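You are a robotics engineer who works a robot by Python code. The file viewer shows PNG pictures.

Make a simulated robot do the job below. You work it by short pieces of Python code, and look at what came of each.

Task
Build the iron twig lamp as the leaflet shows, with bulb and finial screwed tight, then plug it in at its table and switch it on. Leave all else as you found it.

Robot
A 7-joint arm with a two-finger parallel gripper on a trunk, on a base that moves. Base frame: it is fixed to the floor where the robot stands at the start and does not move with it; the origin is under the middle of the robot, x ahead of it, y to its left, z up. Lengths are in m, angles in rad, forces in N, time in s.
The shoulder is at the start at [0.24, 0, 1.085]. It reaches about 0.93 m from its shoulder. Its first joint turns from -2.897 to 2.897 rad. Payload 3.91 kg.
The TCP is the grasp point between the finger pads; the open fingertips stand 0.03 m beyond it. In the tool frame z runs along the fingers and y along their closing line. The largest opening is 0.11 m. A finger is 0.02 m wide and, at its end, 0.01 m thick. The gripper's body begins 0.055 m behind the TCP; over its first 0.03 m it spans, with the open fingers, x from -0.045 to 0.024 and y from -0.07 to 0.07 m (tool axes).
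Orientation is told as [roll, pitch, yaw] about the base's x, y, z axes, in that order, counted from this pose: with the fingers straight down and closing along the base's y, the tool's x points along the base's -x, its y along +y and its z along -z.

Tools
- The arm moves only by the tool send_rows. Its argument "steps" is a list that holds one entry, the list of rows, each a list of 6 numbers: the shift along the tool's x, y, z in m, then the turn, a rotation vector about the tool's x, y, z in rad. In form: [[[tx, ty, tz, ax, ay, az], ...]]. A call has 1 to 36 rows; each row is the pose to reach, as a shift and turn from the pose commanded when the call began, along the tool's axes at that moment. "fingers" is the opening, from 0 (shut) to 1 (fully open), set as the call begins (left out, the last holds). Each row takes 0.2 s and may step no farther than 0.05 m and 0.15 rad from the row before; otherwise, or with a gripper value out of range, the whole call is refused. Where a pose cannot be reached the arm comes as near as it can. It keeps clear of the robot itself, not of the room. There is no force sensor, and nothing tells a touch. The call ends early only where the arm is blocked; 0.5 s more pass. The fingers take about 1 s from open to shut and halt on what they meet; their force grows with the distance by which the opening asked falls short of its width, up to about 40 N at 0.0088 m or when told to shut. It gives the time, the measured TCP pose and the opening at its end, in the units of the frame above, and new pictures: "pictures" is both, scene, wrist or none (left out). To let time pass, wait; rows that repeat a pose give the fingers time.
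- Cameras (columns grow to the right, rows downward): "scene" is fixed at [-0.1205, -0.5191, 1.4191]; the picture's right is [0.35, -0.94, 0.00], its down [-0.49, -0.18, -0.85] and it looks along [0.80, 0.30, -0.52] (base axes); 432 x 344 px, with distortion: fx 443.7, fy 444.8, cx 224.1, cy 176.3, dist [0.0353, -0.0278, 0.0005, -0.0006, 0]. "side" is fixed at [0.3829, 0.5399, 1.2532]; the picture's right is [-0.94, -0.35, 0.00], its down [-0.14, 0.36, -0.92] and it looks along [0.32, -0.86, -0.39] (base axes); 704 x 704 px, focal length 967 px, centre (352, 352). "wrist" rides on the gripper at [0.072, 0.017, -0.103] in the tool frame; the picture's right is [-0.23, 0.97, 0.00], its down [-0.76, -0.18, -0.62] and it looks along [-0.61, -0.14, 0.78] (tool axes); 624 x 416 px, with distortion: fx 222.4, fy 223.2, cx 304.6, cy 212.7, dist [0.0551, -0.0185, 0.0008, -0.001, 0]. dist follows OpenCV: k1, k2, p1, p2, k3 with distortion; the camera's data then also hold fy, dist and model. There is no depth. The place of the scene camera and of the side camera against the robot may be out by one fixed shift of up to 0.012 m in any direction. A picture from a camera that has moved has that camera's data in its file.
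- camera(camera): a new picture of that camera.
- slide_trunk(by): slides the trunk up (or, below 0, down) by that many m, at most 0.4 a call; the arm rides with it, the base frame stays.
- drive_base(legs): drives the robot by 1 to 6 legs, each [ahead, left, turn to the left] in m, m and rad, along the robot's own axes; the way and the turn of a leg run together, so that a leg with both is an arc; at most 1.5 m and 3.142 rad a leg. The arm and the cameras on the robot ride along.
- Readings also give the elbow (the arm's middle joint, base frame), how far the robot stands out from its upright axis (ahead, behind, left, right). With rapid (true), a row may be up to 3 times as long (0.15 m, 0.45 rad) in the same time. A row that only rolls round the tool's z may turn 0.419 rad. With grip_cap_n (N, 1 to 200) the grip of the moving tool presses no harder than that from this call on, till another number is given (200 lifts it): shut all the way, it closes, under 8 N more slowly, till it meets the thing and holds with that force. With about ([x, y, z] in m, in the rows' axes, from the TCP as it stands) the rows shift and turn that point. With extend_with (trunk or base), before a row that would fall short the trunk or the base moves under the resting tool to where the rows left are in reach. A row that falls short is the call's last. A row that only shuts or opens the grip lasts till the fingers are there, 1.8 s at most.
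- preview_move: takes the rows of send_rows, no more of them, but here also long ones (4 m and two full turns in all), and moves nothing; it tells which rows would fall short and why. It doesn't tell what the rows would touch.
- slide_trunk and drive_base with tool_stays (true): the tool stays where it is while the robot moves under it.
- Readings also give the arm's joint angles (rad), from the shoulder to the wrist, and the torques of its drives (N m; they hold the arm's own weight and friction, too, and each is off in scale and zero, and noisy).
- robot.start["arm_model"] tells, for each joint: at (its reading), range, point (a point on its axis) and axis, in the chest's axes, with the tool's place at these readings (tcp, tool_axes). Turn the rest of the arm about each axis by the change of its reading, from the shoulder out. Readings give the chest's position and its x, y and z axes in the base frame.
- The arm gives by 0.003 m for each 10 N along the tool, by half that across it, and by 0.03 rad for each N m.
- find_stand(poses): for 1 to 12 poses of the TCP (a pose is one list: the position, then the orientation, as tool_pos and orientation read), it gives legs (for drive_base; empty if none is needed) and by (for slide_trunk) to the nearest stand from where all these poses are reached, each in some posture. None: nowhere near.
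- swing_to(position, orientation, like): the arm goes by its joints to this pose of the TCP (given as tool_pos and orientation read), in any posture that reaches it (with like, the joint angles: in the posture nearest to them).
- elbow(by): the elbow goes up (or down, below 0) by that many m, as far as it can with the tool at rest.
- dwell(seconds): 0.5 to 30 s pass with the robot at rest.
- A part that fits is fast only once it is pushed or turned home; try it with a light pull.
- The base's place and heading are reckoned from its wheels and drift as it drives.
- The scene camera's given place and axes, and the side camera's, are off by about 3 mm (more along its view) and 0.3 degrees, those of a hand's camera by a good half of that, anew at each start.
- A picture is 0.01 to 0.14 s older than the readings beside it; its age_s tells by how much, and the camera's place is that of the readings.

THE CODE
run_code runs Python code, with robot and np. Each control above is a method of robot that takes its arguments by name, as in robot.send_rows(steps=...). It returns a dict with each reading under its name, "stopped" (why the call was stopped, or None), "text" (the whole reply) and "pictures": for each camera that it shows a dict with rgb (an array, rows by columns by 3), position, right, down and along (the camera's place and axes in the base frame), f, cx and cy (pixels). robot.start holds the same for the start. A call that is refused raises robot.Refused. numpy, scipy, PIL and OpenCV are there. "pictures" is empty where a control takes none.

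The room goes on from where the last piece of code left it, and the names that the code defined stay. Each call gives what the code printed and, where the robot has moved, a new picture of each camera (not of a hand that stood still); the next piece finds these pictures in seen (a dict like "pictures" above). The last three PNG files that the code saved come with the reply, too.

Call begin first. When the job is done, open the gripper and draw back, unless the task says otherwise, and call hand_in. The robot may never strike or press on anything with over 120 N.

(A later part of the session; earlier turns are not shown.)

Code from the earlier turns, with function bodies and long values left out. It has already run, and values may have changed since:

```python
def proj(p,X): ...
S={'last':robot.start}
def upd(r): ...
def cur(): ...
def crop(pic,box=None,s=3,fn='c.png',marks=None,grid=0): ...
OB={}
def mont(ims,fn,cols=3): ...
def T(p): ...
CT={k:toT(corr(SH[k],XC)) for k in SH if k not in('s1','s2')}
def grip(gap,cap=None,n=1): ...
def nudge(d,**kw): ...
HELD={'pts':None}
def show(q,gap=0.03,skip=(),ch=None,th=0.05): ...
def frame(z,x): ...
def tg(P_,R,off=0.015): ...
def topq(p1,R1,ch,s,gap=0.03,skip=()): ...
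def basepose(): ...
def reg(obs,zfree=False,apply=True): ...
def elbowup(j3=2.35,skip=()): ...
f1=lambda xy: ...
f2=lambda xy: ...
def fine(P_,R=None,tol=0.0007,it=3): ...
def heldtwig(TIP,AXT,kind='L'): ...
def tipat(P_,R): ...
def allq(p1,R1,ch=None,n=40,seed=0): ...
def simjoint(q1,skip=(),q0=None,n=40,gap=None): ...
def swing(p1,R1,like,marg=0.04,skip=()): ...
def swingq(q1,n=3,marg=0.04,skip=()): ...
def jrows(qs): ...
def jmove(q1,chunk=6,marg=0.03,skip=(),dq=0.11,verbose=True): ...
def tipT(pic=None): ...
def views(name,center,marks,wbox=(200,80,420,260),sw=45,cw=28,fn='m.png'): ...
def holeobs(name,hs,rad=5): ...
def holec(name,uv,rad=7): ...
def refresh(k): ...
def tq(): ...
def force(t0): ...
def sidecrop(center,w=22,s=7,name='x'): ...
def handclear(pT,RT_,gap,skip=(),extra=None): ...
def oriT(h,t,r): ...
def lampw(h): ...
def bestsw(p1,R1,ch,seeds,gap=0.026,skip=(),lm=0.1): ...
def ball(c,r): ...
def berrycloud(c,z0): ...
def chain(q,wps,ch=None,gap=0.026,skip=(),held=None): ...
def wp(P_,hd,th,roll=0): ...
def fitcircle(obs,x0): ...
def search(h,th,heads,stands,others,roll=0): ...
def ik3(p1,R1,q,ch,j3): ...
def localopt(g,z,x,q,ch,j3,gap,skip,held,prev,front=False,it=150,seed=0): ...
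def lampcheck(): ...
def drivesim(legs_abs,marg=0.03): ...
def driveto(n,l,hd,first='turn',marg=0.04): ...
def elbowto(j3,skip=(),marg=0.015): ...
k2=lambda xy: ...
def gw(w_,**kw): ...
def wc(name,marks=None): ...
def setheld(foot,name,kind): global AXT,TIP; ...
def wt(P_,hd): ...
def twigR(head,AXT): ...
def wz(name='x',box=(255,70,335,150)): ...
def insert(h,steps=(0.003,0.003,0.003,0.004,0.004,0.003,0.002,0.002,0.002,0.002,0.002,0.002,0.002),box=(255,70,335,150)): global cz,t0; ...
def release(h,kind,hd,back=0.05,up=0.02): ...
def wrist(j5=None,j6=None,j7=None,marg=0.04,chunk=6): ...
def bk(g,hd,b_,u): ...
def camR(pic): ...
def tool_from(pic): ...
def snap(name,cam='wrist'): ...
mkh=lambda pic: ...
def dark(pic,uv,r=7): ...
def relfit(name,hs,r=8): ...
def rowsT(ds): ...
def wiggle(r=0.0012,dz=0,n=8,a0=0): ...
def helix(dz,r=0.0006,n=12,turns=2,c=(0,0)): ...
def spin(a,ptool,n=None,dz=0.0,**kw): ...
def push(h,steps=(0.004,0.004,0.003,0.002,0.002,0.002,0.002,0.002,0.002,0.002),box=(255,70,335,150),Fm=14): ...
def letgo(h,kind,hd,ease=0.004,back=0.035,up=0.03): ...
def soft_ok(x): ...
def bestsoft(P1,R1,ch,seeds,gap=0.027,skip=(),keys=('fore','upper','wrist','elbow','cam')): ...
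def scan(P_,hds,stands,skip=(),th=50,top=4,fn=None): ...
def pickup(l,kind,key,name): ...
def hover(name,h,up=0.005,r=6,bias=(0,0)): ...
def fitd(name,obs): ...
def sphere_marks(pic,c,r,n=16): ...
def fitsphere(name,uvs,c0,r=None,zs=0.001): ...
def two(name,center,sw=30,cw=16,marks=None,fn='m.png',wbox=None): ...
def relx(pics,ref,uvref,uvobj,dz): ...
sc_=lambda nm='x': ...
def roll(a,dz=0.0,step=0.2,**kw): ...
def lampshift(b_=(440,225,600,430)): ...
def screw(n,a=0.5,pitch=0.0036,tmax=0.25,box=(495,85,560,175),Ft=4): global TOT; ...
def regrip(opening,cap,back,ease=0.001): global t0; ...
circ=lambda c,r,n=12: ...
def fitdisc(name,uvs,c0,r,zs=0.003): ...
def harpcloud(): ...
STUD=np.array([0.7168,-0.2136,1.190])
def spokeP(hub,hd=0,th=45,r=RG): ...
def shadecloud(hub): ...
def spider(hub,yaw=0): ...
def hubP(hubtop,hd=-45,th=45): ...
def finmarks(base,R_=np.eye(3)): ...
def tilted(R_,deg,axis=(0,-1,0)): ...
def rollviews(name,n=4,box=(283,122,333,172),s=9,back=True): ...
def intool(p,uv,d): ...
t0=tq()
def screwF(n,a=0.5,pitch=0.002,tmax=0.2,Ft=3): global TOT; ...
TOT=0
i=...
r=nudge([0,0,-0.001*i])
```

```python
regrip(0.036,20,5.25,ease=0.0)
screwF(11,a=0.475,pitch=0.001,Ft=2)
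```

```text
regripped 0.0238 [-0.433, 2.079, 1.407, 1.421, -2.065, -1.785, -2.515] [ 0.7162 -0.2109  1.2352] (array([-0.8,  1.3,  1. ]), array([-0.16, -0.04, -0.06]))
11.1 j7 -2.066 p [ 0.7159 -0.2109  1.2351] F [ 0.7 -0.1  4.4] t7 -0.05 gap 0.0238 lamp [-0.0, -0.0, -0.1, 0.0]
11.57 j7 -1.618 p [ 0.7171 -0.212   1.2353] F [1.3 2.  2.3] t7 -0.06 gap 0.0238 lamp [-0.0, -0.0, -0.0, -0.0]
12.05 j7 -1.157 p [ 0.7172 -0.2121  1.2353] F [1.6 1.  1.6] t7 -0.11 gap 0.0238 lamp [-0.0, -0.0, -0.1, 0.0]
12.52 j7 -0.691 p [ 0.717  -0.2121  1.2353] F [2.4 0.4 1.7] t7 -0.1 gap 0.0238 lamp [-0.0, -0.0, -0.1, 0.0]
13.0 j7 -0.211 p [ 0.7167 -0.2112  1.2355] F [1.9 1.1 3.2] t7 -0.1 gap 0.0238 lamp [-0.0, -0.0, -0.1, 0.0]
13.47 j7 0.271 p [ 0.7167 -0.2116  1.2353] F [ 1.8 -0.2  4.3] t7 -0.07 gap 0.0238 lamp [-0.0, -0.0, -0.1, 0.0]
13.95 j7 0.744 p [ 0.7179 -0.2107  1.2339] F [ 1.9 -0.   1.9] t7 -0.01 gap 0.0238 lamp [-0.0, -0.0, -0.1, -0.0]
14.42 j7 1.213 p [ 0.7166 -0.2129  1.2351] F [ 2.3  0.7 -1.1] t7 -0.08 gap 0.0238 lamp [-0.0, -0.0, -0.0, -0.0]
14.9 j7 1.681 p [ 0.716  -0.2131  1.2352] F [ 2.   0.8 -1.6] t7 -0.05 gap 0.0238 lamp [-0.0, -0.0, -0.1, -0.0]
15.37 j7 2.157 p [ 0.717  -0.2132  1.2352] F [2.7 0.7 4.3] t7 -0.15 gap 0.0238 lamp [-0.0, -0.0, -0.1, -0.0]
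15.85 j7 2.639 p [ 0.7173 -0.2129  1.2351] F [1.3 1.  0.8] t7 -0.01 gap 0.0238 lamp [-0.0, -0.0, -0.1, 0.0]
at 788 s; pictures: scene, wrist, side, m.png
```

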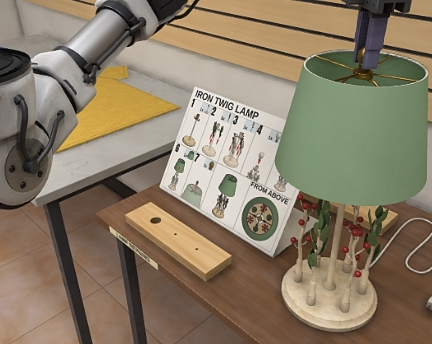

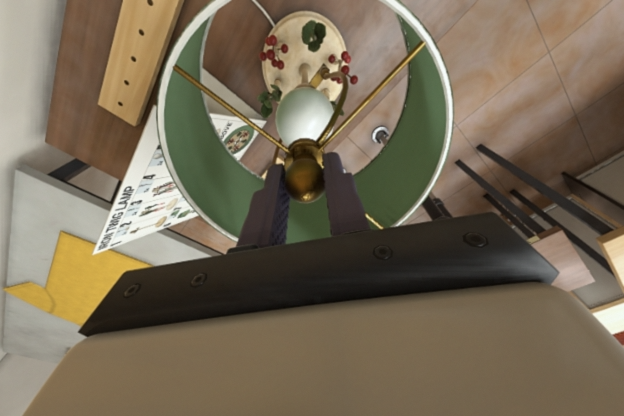

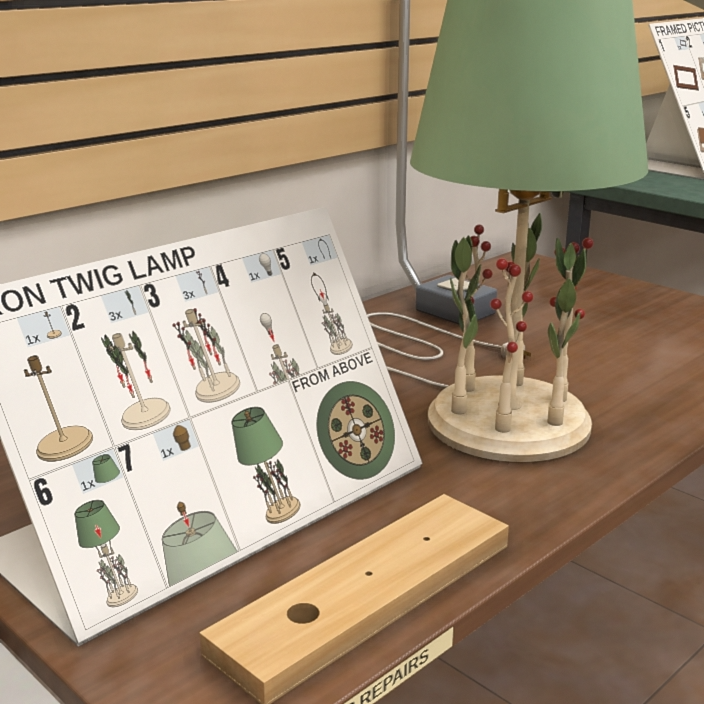

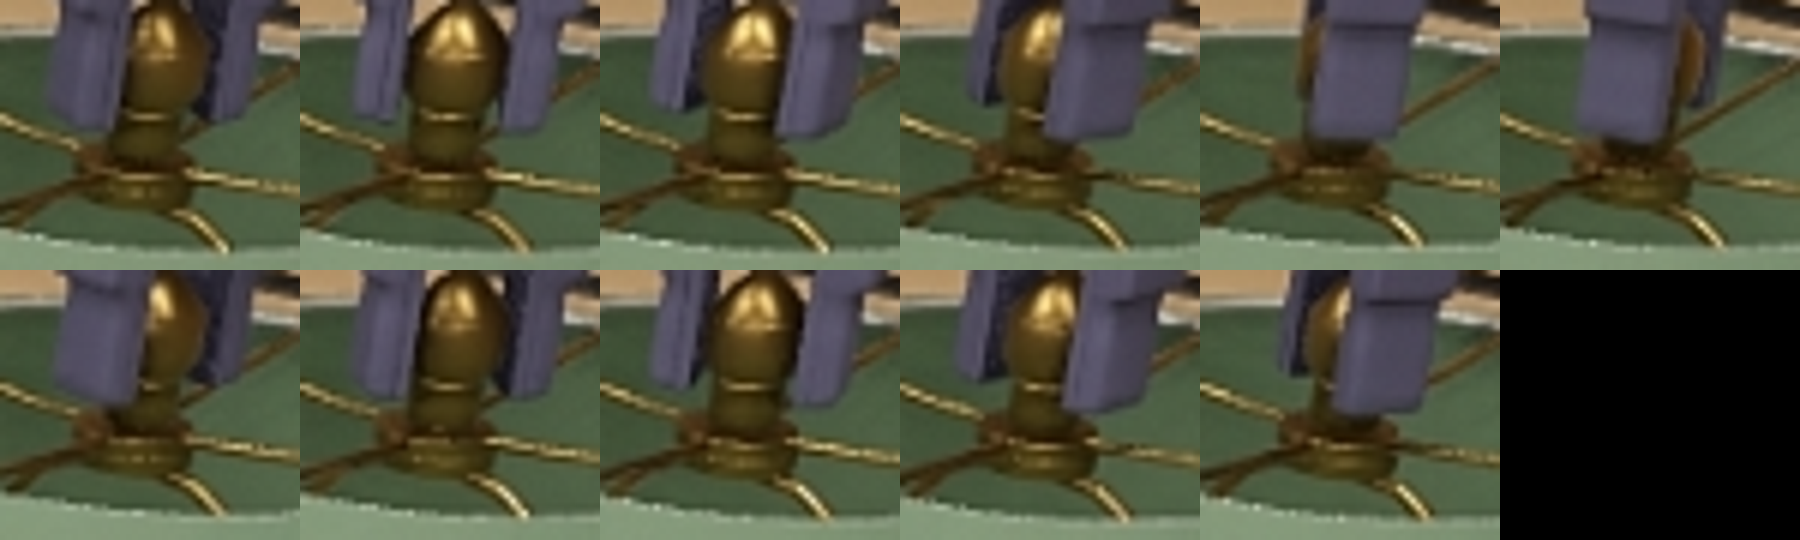

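```python
def tq_avg(n=3):
    v=[]
    for i in range(n):
        upd(robot.dwell(seconds=0.5));v.append(tq())
    return np.mean(v,0)
def regripF(cap=20,back=5.25,dz=0.0):
    global t0
    grip(0.036);roll(-back,step=0.35)
    if dz: nudge([0,0,dz])
    t0=tq_avg(3)
    r=grip(0,cap=5);r=grip(0,cap=cap,n=2);print('regripped',r['finger_gap'],r['joint angles'],T(r['tool_pos']),force(t0))
regripF(dz=-0.001)
screwF(11,a=0.475,pitch=0.001,Ft=2)
```

```text
regripped 0.0238 [-0.433, 2.059, 1.391, 1.433, -2.046, -1.791, -2.557] [ 0.716  -0.2129  1.233 ] (array([0.1, 0.2, 0.4]), array([-0.04,  0.06,  0.01]))
16.32 j7 -2.101 p [ 0.7163 -0.2131  1.2335] F [ 0.7  0.2 -0.2] t7 0.02 gap 0.0238 lamp [-0.0, -0.0, -0.1, -0.0]
16.8 j7 -1.646 p [ 0.7161 -0.2135  1.2334] F [ 1.3  0.2 -0.2] t7 0.01 gap 0.0238 lamp [-0.0, -0.0, -0.1, 0.0]
17.27 j7 -1.183 p [ 0.7169 -0.2133  1.2333] F [2.6 0.2 0.5] t7 -0.05 gap 0.0238 lamp [-0.0, -0.0, -0.1, 0.0]
17.75 j7 -0.707 p [ 0.7161 -0.2133  1.2333] F [ 1.9 -0.4  0.1] t7 0.04 gap 0.0238 lamp [-0.0, -0.0, -0.1, -0.0]
18.22 j7 -0.246 p [ 0.7164 -0.2133  1.2332] F [ 3.6 -0.1  3.5] t7 -0.06 gap 0.0238 lamp [-0.0, -0.0, -0.1, -0.0]
18.7 j7 0.237 p [ 0.7162 -0.2132  1.2331] F [ 2.4 -0.6  2. ] t7 -0.05 gap 0.0238 lamp [-0.0, -0.0, -0.1, -0.0]
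19.18 j7 0.709 p [ 0.7149 -0.2128  1.2318] F [ 3.1 -0.6  3.3] t7 0.04 gap 0.024 lamp [-0.0, -0.0, -0.1, -0.0]
19.65 j7 1.19 p [ 0.7148 -0.2128  1.2317] F [2.  0.2 0.5] t7 -0.03 gap 0.024 lamp [-0.0, -0.0, -0.1, 0.0]
20.13 j7 1.665 p [ 0.7148 -0.2127  1.2316] F [ 1.8 -0.2  2.5] t7 0.0 gap 0.0238 lamp [-0.0, -0.0, -0.1, 0.0]
20.6 j7 2.133 p [ 0.7164 -0.212   1.2312] F [ 2.1 -1.1  1. ] t7 0.02 gap 0.0238 lamp [-0.0, -0.0, -0.1, 0.0]
21.08 j7 2.611 p [ 0.7168 -0.2123  1.231 ] F [ 2.5 -0.3  0.7] t7 -0.01 gap 0.0238 lamp [-0.0, -0.0, -0.1, 0.0]
at 809 s; pictures: scene, wrist, side, m.png
```

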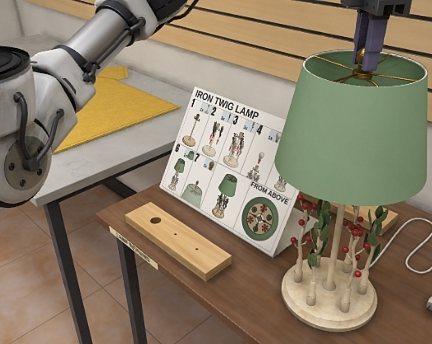

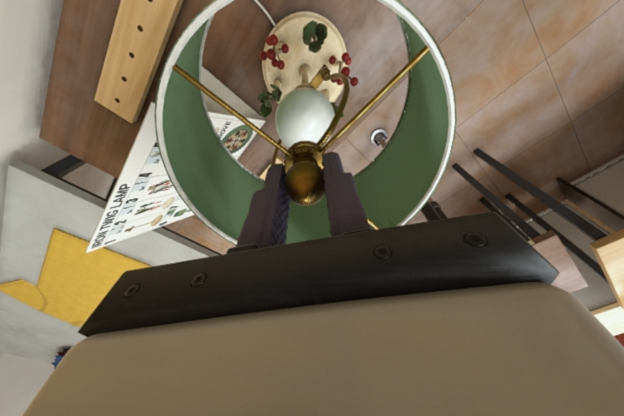

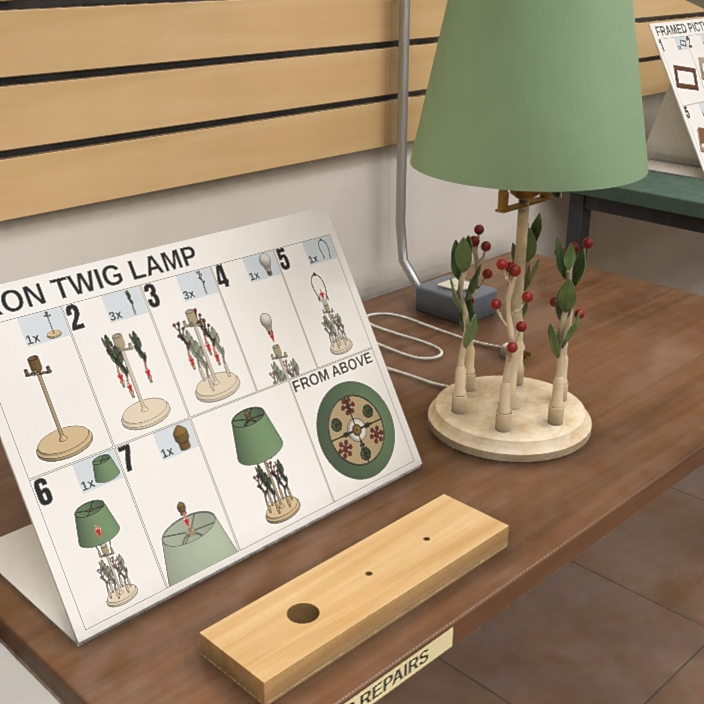

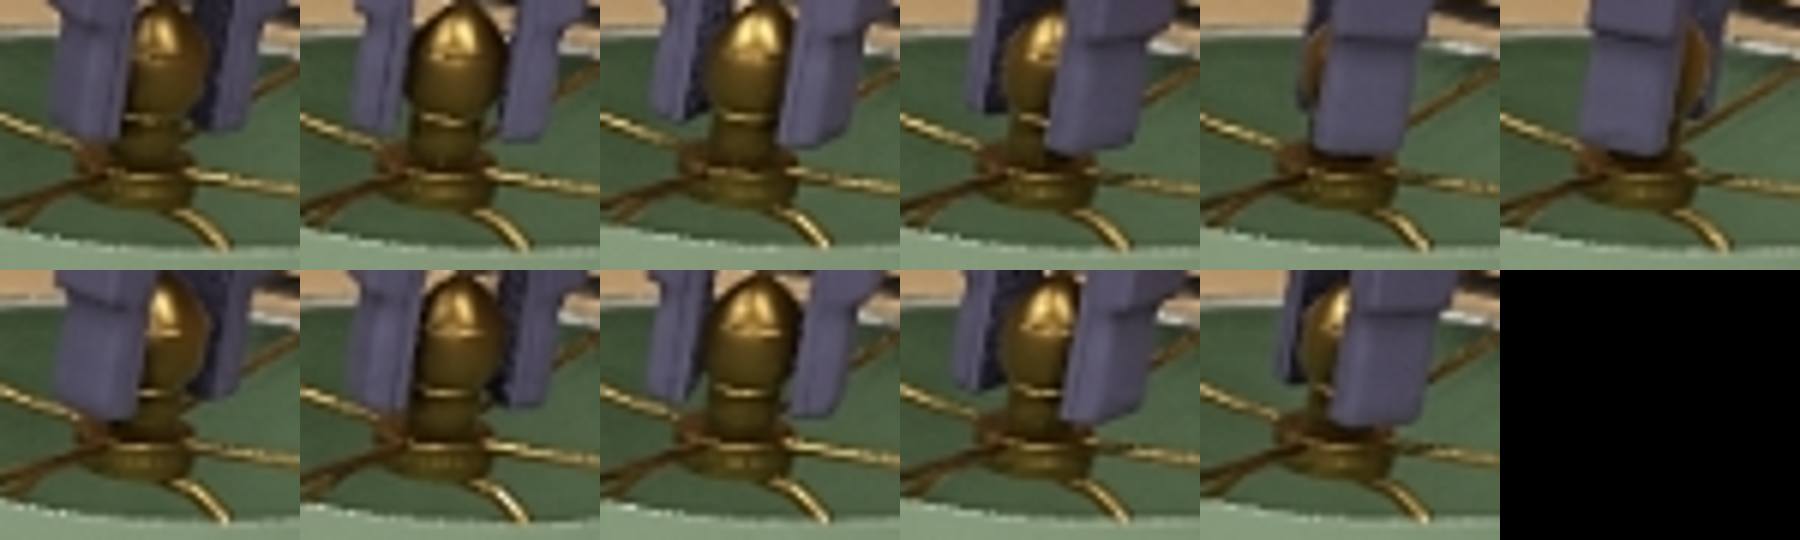

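```python
regripF(dz=0.001,back=5.2)
screwF(13,a=0.4,pitch=0.0012,Ft=2)
```

```text
regripped 0.0238 [-0.429, 2.047, 1.379, 1.431, -2.032, -1.803, -2.532] [ 0.7167 -0.2121  1.2329] (array([-0. , -0. , -0.3]), array([ 0.01, -0.03, -0.02]))
21.48 j7 -2.152 p [ 0.7165 -0.2121  1.2329] F [ 1.2 -0.9  2.7] t7 0.0 gap 0.0238 lamp [-0.0, -0.0, -0.1, 0.0]
21.88 j7 -1.768 p [ 0.7167 -0.2119  1.2329] F [ 0.8 -0.6  2.1] t7 0.01 gap 0.0238 lamp [-0.0, -0.0, -0.1, 0.0]
22.28 j7 -1.381 p [ 0.7169 -0.2116  1.2329] F [ 2.4 -0.4  1. ] t7 -0.05 gap 0.0238 lamp [-0.0, -0.0, -0.1, 0.0]
22.68 j7 -0.993 p [ 0.7169 -0.2121  1.2327] F [ 1.7 -0.4  0.7] t7 -0.02 gap 0.0238 lamp [-0.0, -0.0, -0.1, 0.0]
23.07 j7 -0.585 p [ 0.7161 -0.2123  1.2322] F [ 1.9 -0.9  2.1] t7 -0.08 gap 0.0238 lamp [-0.0, -0.0, -0.1, 0.0]
23.47 j7 -0.185 p [ 0.7163 -0.2132  1.2317] F [ 2.6 -0.5  2.5] t7 0.06 gap 0.0238 lamp [-0.0, -0.0, -0.1, 0.0]
23.87 j7 0.206 p [ 0.7159 -0.2133  1.2317] F [ 1.7 -0.4  3. ] t7 0.04 gap 0.0238 lamp [-0.0, -0.0, -0.1, 0.0]
24.27 j7 0.613 p [ 0.7158 -0.2129  1.2311] F [ 2.7 -0.3  3.1] t7 -0.05 gap 0.0238 lamp [-0.0, -0.0, -0.1, 0.0]
24.67 j7 1.019 p [ 0.7161 -0.2126  1.2311] F [ 1.7 -0.3  0.3] t7 0.0 gap 0.0238 lamp [-0.0, -0.0, -0.1, 0.0]
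25.07 j7 1.408 p [ 0.7167 -0.2118  1.2307] F [ 3.  -1.7  2.8] t7 0.05 gap 0.0238 lamp [-0.0, -0.0, -0.0, 0.0]
25.47 j7 1.808 p [ 0.7164 -0.2115  1.2307] F [2.  0.4 0.5] t7 -0.01 gap 0.0238 lamp [-0.0, -0.0, -0.0, 0.0]
25.87 j7 2.218 p [ 0.7167 -0.2118  1.2305] F [1.3 0.1 2.6] t7 0.14 gap 0.0238 lamp [-0.0, -0.0, -0.0, 0.2]
26.27 j7 2.601 p [ 0.717  -0.2116  1.2305] F [ 1.9 -0.   0.1] t7 0.18 gap 0.0238 lamp [-0.0, -0.0, -0.0, 0.1]
at 828 s; pictures: scene, wrist, side, m.png
```

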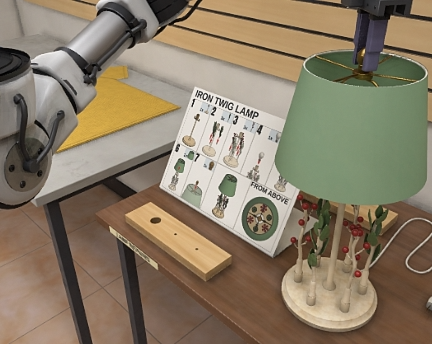

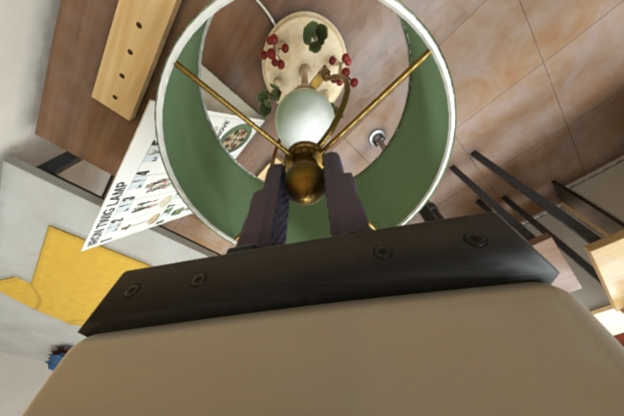

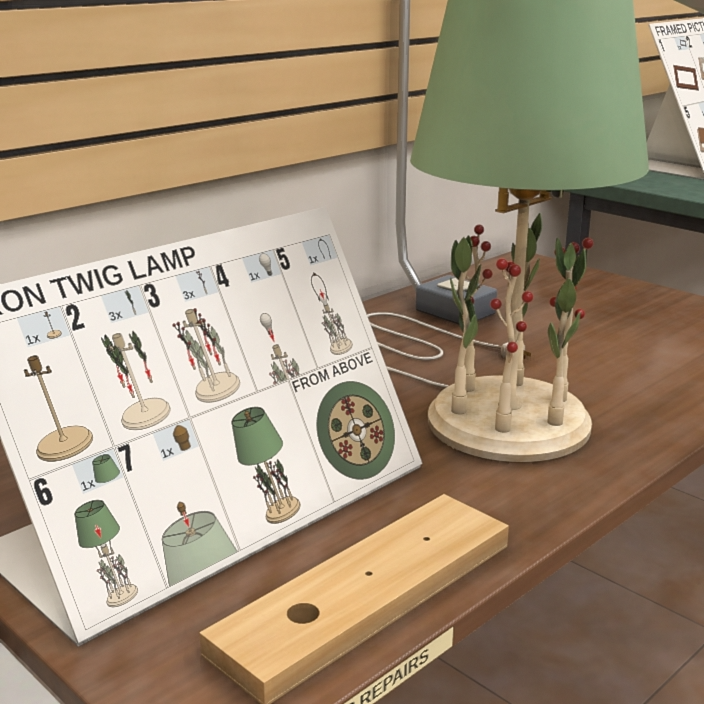

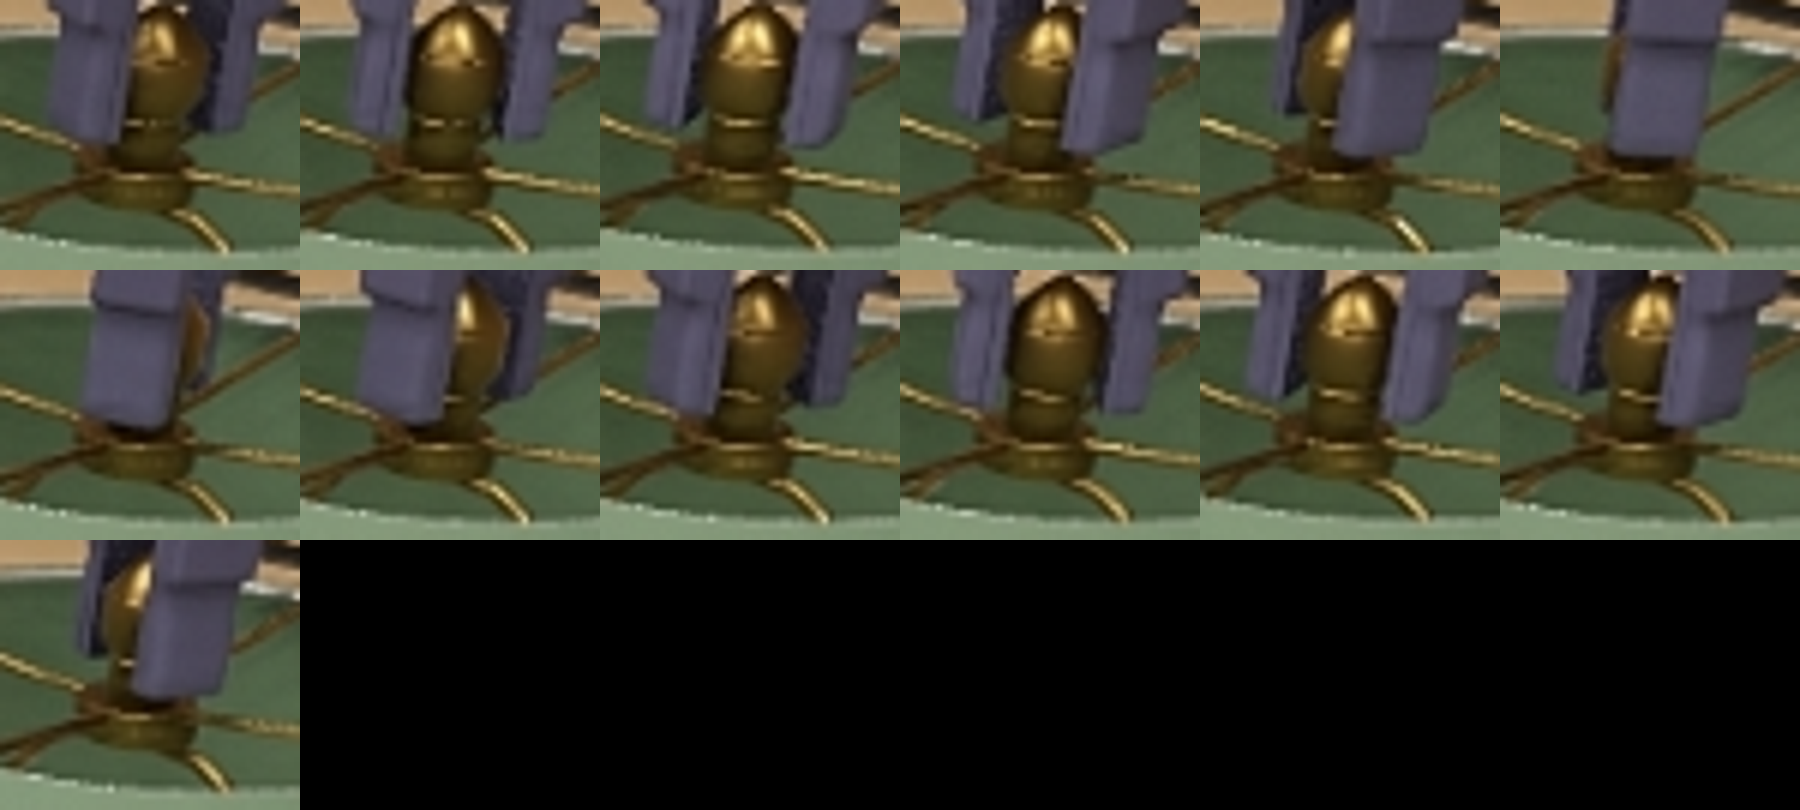

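```python
regripF(cap=35,dz=0.0015,back=3.3)
screwF(10,a=0.1,pitch=0.001,Ft=2,tmax=0.45)
```

```text
regripped 0.0237 [-0.431, 2.039, 1.365, 1.435, -2.021, -1.81, -0.637] [ 0.7162 -0.2119  1.2333] (array([-0.2, -0. ,  0.4]), array([ 0.01, -0.03, -0.01]))
26.37 j7 -0.552 p [ 0.7163 -0.2119  1.2333] F [ 0.2 -0.2 -0. ] t7 0.26 gap 0.0237 lamp [-0.0, -0.0, -0.1, 0.0]
26.47 j7 -0.461 p [ 0.7164 -0.2117  1.2333] F [ 1.1 -0.1  2.3] t7 0.25 gap 0.0237 lamp [-0.0, -0.0, -0.1, 0.0]
26.57 j7 -0.361 p [ 0.717  -0.2119  1.233 ] F [-0.5  1.8  1.7] t7 0.21 gap 0.0237 lamp [-0.0, -0.0, -0.0, 0.1]
26.67 j7 -0.269 p [ 0.7169 -0.2117  1.233 ] F [0.9 0.2 2.5] t7 0.26 gap 0.0237 lamp [-0.0, -0.0, -0.0, 0.2]
26.77 j7 -0.171 p [ 0.717  -0.2119  1.233 ] F [1.2 1.1 2.6] t7 0.23 gap 0.0237 lamp [-0.0, -0.0, -0.0, 0.3]
26.87 j7 -0.068 p [ 0.7164 -0.2116  1.2329] F [1.4 0.2 2.7] t7 0.14 gap 0.0237 lamp [-0.0, -0.0, -0.0, 0.3]
26.97 j7 0.026 p [ 0.7172 -0.2118  1.233 ] F [ 1.3 -0.3  0.7] t7 0.22 gap 0.0237 lamp [-0.0, -0.0, -0.0, 0.4]
27.07 j7 0.117 p [ 0.7172 -0.2133  1.2332] F [1.3 2.3 2.4] t7 0.21 gap 0.0237 lamp [-0.0, -0.0, -0.0, 0.2]
27.18 j7 0.218 p [ 0.7168 -0.2132  1.2331] F [2.1 0.3 2.4] t7 0.17 gap 0.0237 lamp [-0.0, -0.0, -0.0, 0.3]
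27.28 j7 0.312 p [ 0.7174 -0.2122  1.2329] F [2.  0.4 3.1] t7 0.15 gap 0.0237 lamp [-0.0, -0.0, -0.0, 0.3]
at 842 s; pictures: scene, wrist, side, m.png
```

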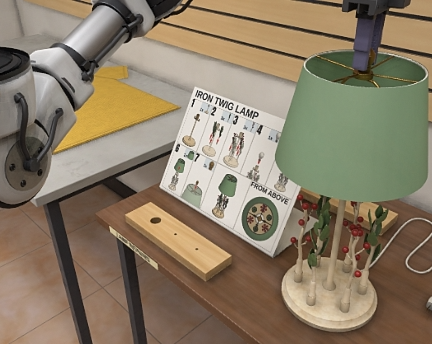

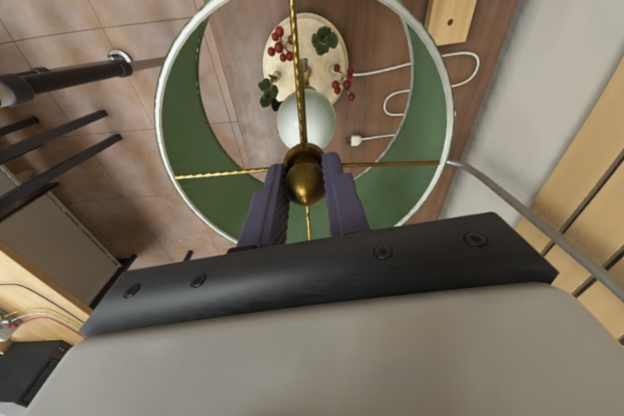

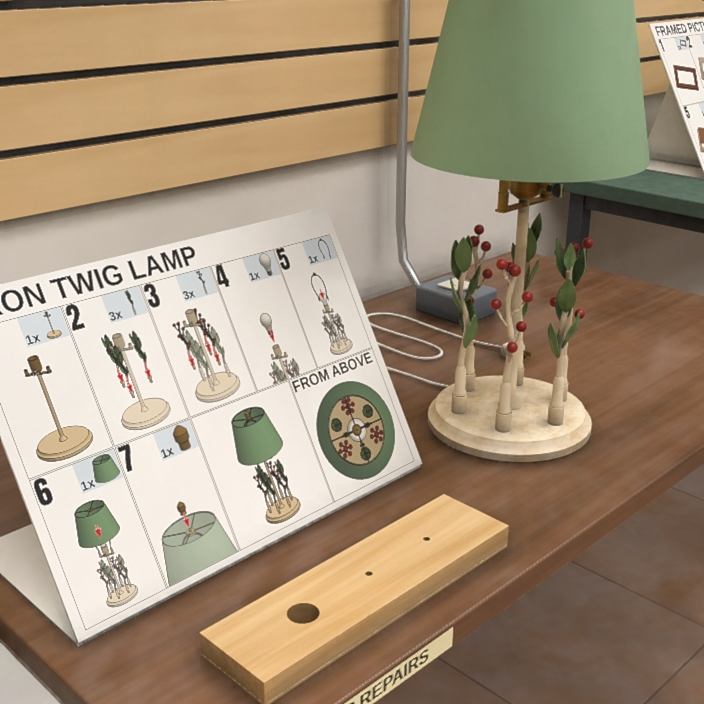

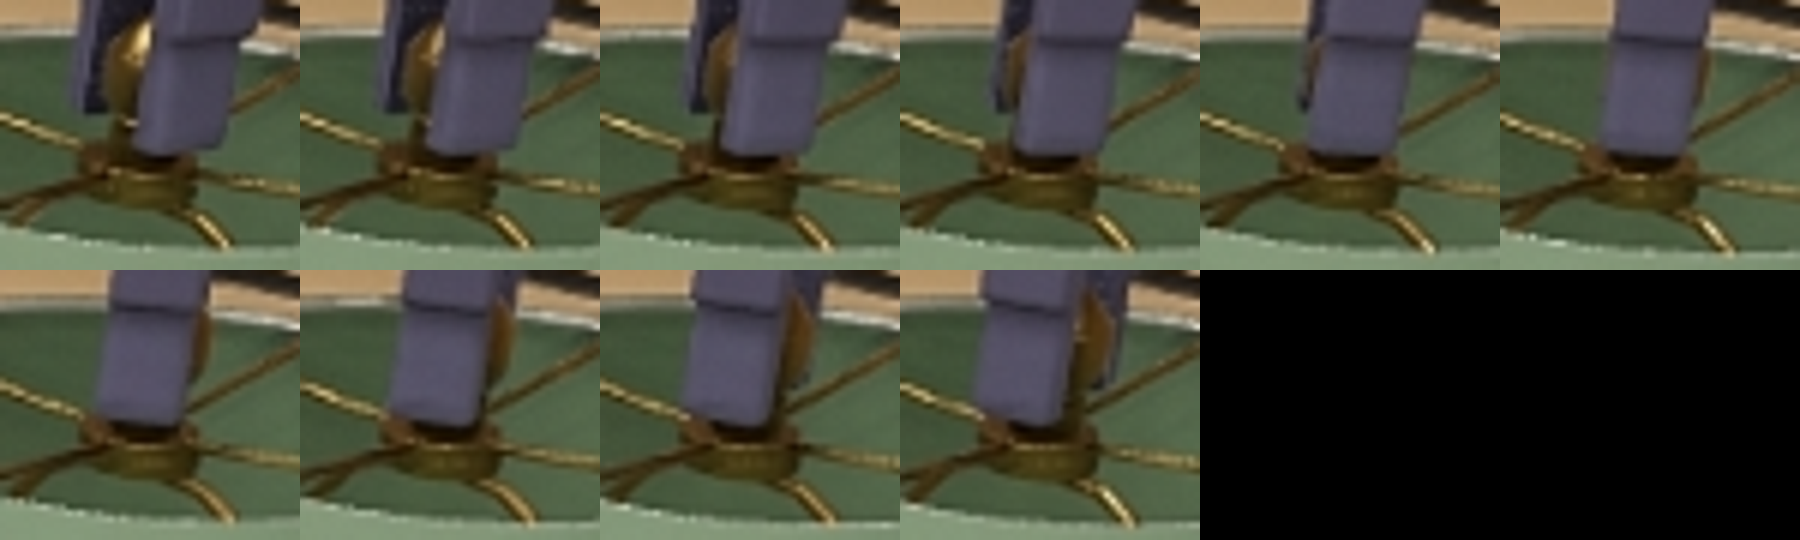

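```python
screwF(10,a=0.12,pitch=0.001,Ft=2,tmax=0.45)
print(tq_avg()[6]-t0[6])
```

```text
27.4 j7 0.426 p [ 0.7175 -0.2119  1.2329] F [ 2.6 -0.2  0.3] t7 0.29 gap 0.0237 lamp [-0.0, -0.0, -0.0, 0.3]
27.52 j7 0.545 p [ 0.7169 -0.212   1.2329] F [ 1.2  0.2 -0.6] t7 0.25 gap 0.0237 lamp [-0.0, -0.0, -0.0, -0.0]
27.64 j7 0.654 p [ 0.7157 -0.2121  1.2316] F [ 2.3 -0.7  2.8] t7 0.35 gap 0.0237 lamp [-0.0, -0.0, -0.0, 0.0]
27.76 j7 0.782 p [ 0.7156 -0.2119  1.2314] F [ 2.4 -0.7  1.9] t7 0.28 gap 0.0237 lamp [-0.0, -0.0, -0.0, 0.2]
27.88 j7 0.901 p [ 0.7159 -0.2116  1.2313] F [2.5 0.1 3.2] t7 0.17 gap 0.0238 lamp [-0.0, -0.0, -0.0, 0.2]
28.0 j7 1.021 p [ 0.7159 -0.2117  1.2311] F [ 2.2 -0.8  3.2] t7 0.25 gap 0.0237 lamp [-0.0, -0.0, -0.0, 0.3]
28.12 j7 1.152 p [ 0.7159 -0.2117  1.2311] F [ 1.1  0.4 -0. ] t7 0.24 gap 0.0237 lamp [-0.0, -0.0, -0.0, 0.3]
28.24 j7 1.272 p [ 0.716  -0.2117  1.2311] F [ 2.  -0.3  2.4] t7 0.28 gap 0.0237 lamp [-0.0, -0.0, -0.1, 0.3]
28.36 j7 1.386 p [ 0.7174 -0.2123  1.2316] F [ 1.6  0.1 -0.5] t7 0.3 gap 0.0237 lamp [-0.0, -0.0, -0.0, 0.1]
28.48 j7 1.499 p [ 0.7175 -0.2123  1.2315] F [ 2.5 -0.4  2.7] t7 0.28 gap 0.0237 lamp [-0.0, -0.0, -0.0, 0.1]
0.12
at 849 s; pictures: scene, wrist, side, m.png
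```

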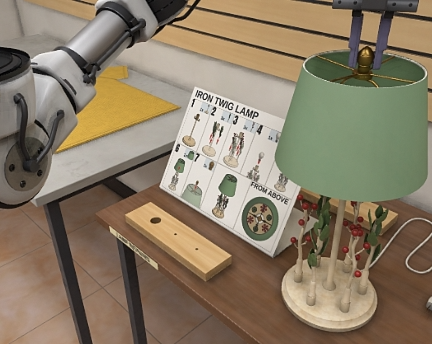

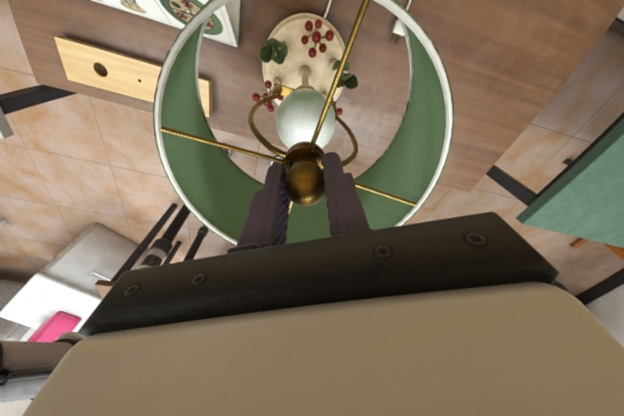

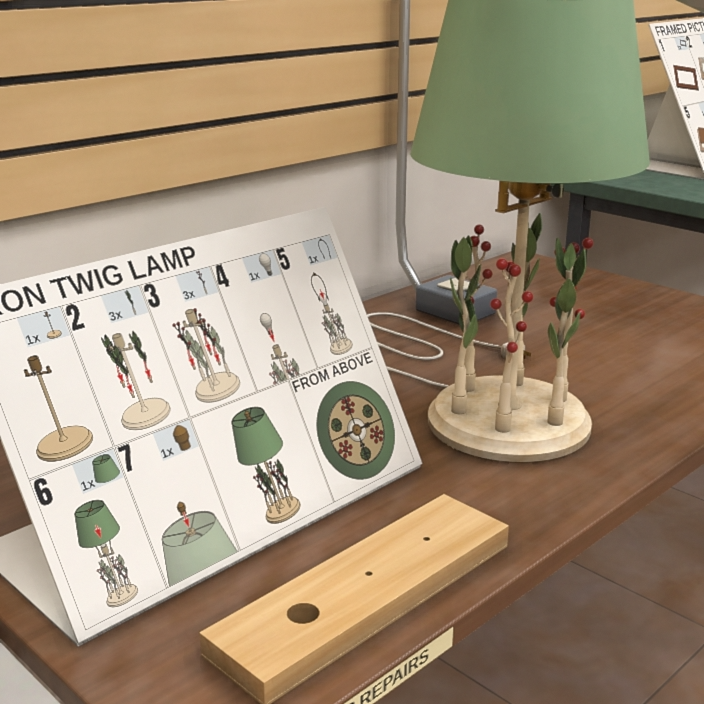

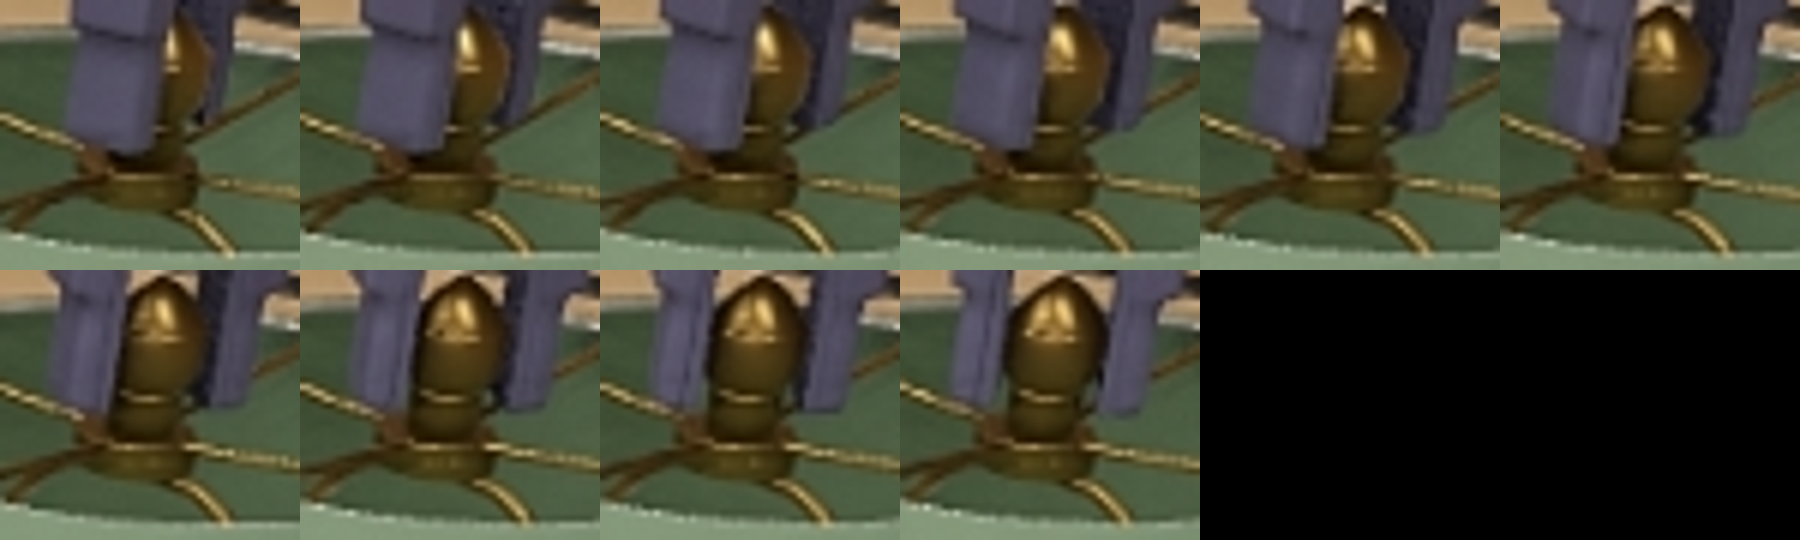

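```python
def rimy():
    im=snap('x','side')['rgb'].astype(float);g=im[...,1]-im[...,0];out=[]
    for x in(450,470,490,600,620):
        c=g[150:200,x-3:x+4].mean(1);gr=g[140:150,x-3:x+4].mean()
        # subpixel position of the rim's lower edge
        d=np.abs(np.diff(im[150:200,x-3:x+4].mean(1),axis=0)).sum(1);k=np.argmax(d);w=d[k-1:k+2];out.append(round(150+k+float((w*[-1,0,1]).sum()/w.sum()),2))
    return out
print(rimy(),rimy())
r=grip(0,cap=200,n=2);print(r['finger_gap'])
for i in range(3):
    screwF(2,a=0.15,pitch=0.0005,Ft=2,tmax=0.5);print(rimy())
```

```text
[np.float64(172.37), np.float64(176.02), np.float64(178.61), np.float64(179.81), np.float64(176.92)] [np.float64(172.38), np.float64(176.0), np.float64(178.61), np.float64(179.79), np.float64(176.91)]
0.0235
28.63 j7 1.644 p [ 0.7163 -0.2119  1.2314] F [ 3.  -2.3  0.5] t7 0.3 gap 0.0235 lamp [-0.0, -0.0, -0.0, 0.3]
28.78 j7 1.81 p [ 0.7164 -0.212   1.2313] F [ 2.1 -2.3  2.6] t7 0.31 gap 0.0235 lamp [-0.0, -0.0, -0.0, 0.3]
[np.float64(173.35), np.float64(177.08), np.float64(179.77), np.float64(181.29), np.float64(178.28)]
28.93 j7 1.948 p [ 0.7166 -0.2119  1.2314] F [ 1.7 -0.7 -0.5] t7 0.44 gap 0.0237 lamp [-0.0, -0.0, -0.0, 0.1]
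29.08 j7 2.105 p [ 0.7166 -0.2121  1.2313] F [ 1.9 -0.   1.8] t7 0.34 gap 0.0234 lamp [-0.0, 0.0, -0.0, 0.0]
[np.float64(178.99), np.float64(182.77), np.float64(185.39), np.float64(186.79), np.float64(183.6)]
29.23 j7 2.241 p [ 0.7166 -0.212   1.2311] F [ 2.8 -0.7  3.2] t7 0.37 gap 0.0239 lamp [-0.0, -0.0, -0.0, 0.2]
29.38 j7 2.41 p [ 0.7158 -0.2126  1.2305] F [ 1.3 -0.1  0.7] t7 0.34 gap 0.0235 lamp [-0.0, -0.0, -0.1, 0.3]
[np.float64(175.16), np.float64(178.79), np.float64(181.41), np.float64(183.03), np.float64(179.66)]
at 853 s; pictures: scene, wrist, side, m.png
```

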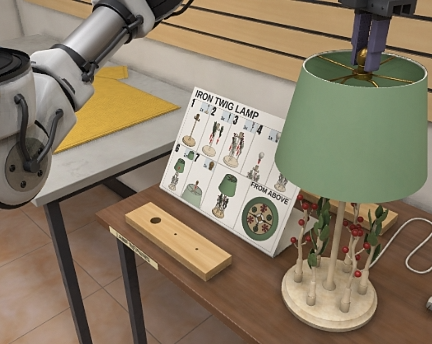

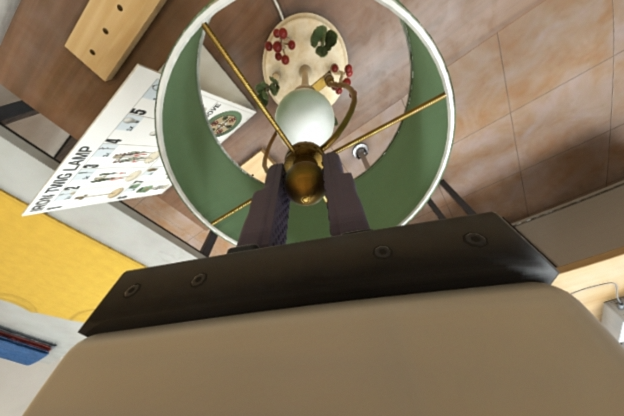

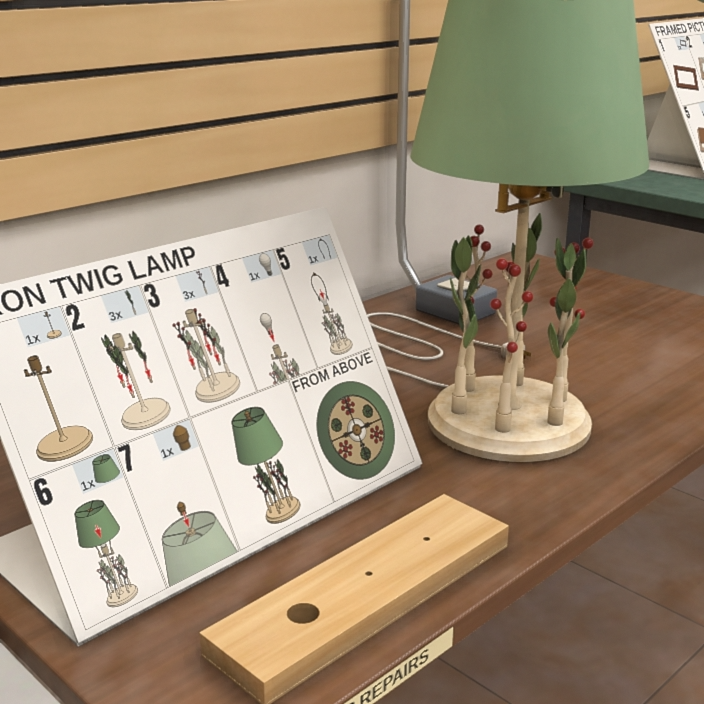

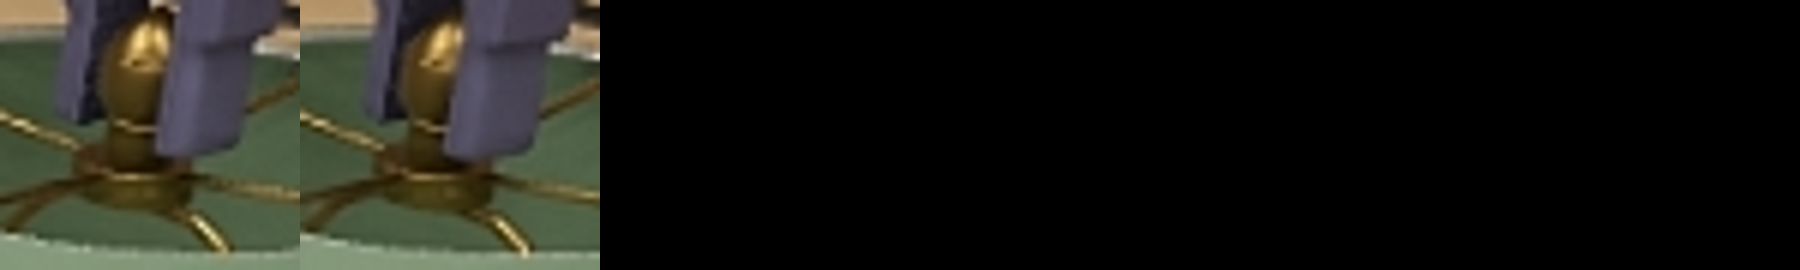

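```python
regripF(cap=10,dz=0.001,back=3.6);print(rimy())
def turnlog(n,a):
    v=[]
    for i in range(n):
        F=force(t0)[0];r=roll(a,float(np.clip((1.5-F[2])*0.0001,-0.0004,0.0003)));v.append(round(tq()[6]-t0[6],2))
    print(v,np.mean(v[1:]).round(3),r['finger_gap'],r['joint angles'][6],[float(x) for x in rimy()])
turnlog(6,0.06)
grip(0,cap=20,n=2);turnlog(6,0.06)
```

```text
regripped 0.0238 [-0.435, 2.063, 1.396, 1.435, -2.049, -1.784, -1.124] [ 0.7169 -0.2127  1.2308] (array([ 0.3, -0.3,  0.2]), array([ 0.1 ,  0.03, -0.02]))
[np.float64(180.79), np.float64(184.28), np.float64(186.84), np.float64(187.41), np.float64(184.29)]
[np.float64(0.18), np.float64(0.15), np.float64(0.15), np.float64(0.21), np.float64(0.13), np.float64(0.15)] 0.158 0.0241 -0.796 [179.95, 183.58, 186.05, 186.93, 183.67]
[np.float64(0.21), np.float64(0.25), np.float64(0.25), np.float64(0.24), np.float64(0.22), np.float64(0.23)] 0.238 0.0238 -0.452 [179.98, 183.42, 186.01, 186.68, 183.41]
at 870 s; pictures: scene, wrist, side
```

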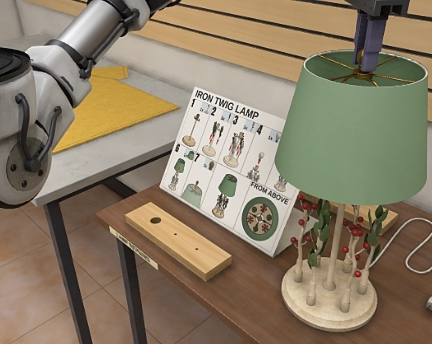

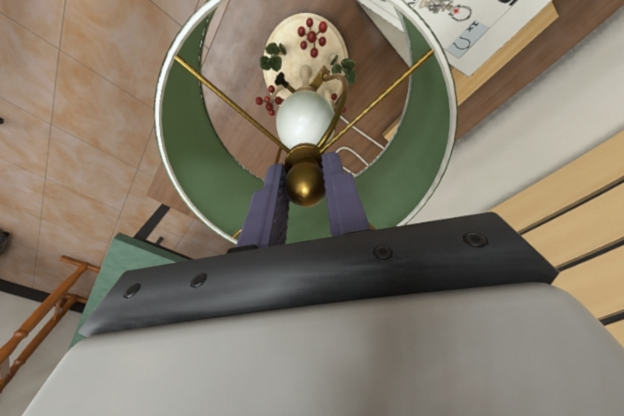

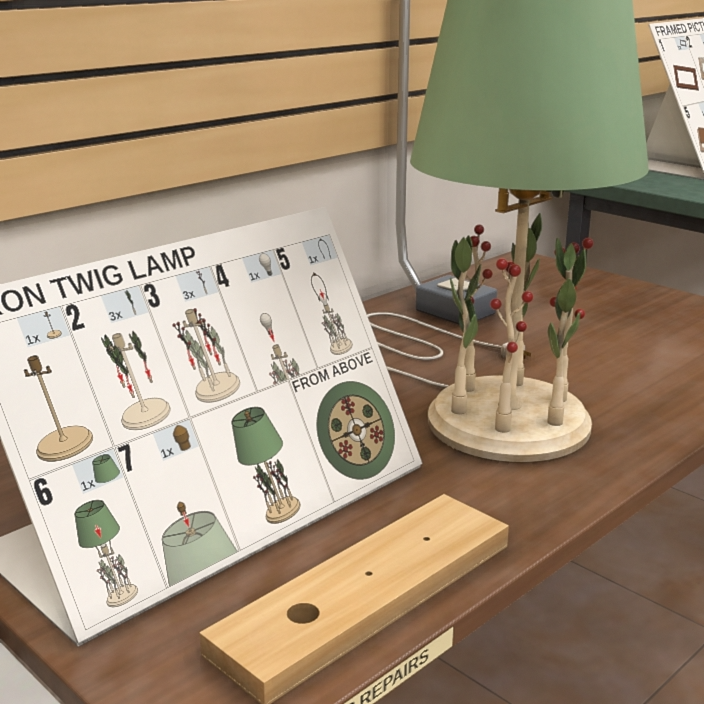

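```python
grip(0,cap=30,n=2);turnlog(6,0.06)
grip(0,cap=200,n=2);turnlog(8,0.08);turnlog(8,0.08)
grip(0.036);turnlog2=[]
for i in range(6):
    r=roll(0.06);turnlog2.append(round(float(tq()[6]-t0[6]),2))
print('free',turnlog2,np.mean(turnlog2),[float(x) for x in rimy()],lampshift())
```

```text
[np.float64(0.32), np.float64(0.37), np.float64(0.33), np.float64(0.32), np.float64(0.25), np.float64(0.31)] 0.316 0.0237 -0.106 [177.97, 181.42, 183.99, 184.79, 181.74]
[np.float64(0.38), np.float64(0.45), np.float64(0.32), np.float64(0.21), np.float64(0.34), np.float64(0.43), np.float64(0.42), np.float64(0.35)] 0.36 0.0232 0.517 [175.67, 179.2, 181.78, 183.07, 179.65]
[np.float64(0.28), np.float64(0.37), np.float64(0.39), np.float64(0.33), np.float64(0.31), np.float64(0.33), np.float64(0.41), np.float64(0.35)] 0.356 0.0233 1.161 [180.29, 184.0, 186.67, 187.61, 184.43]
free [0.03, -0.07, 0.03, 0.05, -0.07, 0.02] -0.0016666666666666687 [181.04, 184.65, 187.11, 187.85, 184.88] [-0.0, -0.1, -0.1, -0.1]
at 888 s; pictures: scene, wrist, side
```

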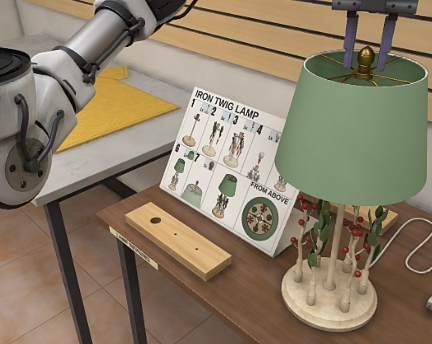

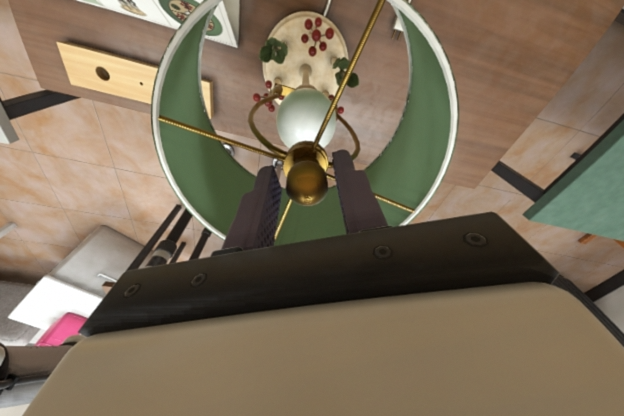

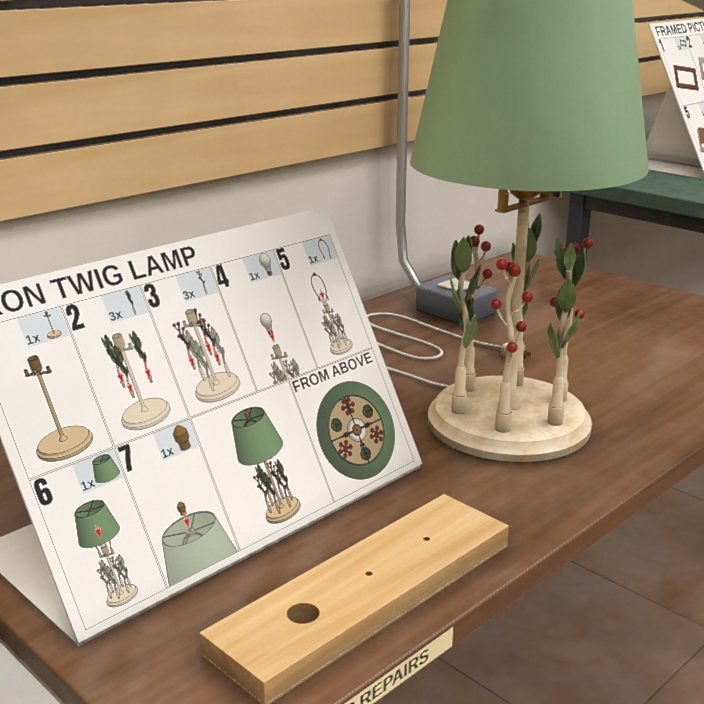

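```python
HELD['pts']=None
nudge([0,0,0.04],step=0.015,grip_cap_n=10)
OB['finialL']=ball(STUD+[0,0,0.026],0.014) if 'ball' in globals() else None
p=snap('ft');s=snap('x','scene')
ims=[crop(s,(335,35,395,95),9,None)]
for nm in('pl0','pl1','pl2','pl3'):
    q_=CT[nm];u=proj(q_,np.array([0.82,-0.35,0.73]));print(nm,np.round(q_['toolT'][0],3),np.round(q_['toolT'][1][:,2],2),u)
    ims.append(crop(q_,(u[0]-45,u[1]-45,u[0]+45,u[1]+45),6,None,None,10))
for nm in('pl0','pl1','pl2','pl3'):
    q_=CT[nm];u=proj(q_,np.array([0.985,-0.435,0.77]));ims.append(crop(q_,(u[0]-45,u[1]-45,u[0]+45,u[1]+45),6,None,None,10))
mont(ims,'m.png',3)
```

```text
pl0 [ 0.655 -0.315  0.816] [ 0.4   0.65 -0.65] [125.0537 141.5772]
pl1 [ 0.642 -0.336  0.83 ] [ 0.4   0.65 -0.64] [146.923  136.2122]
pl2 [ 0.719 -0.368  0.897] [ 0.62  0.35 -0.71] [263.3514  65.1404]
pl3 [ 0.819 -0.399  0.931] [ 0.56  0.1  -0.82] [331.9906 -44.5742]
at 889 s; pictures: scene, wrist, side, m.png
```

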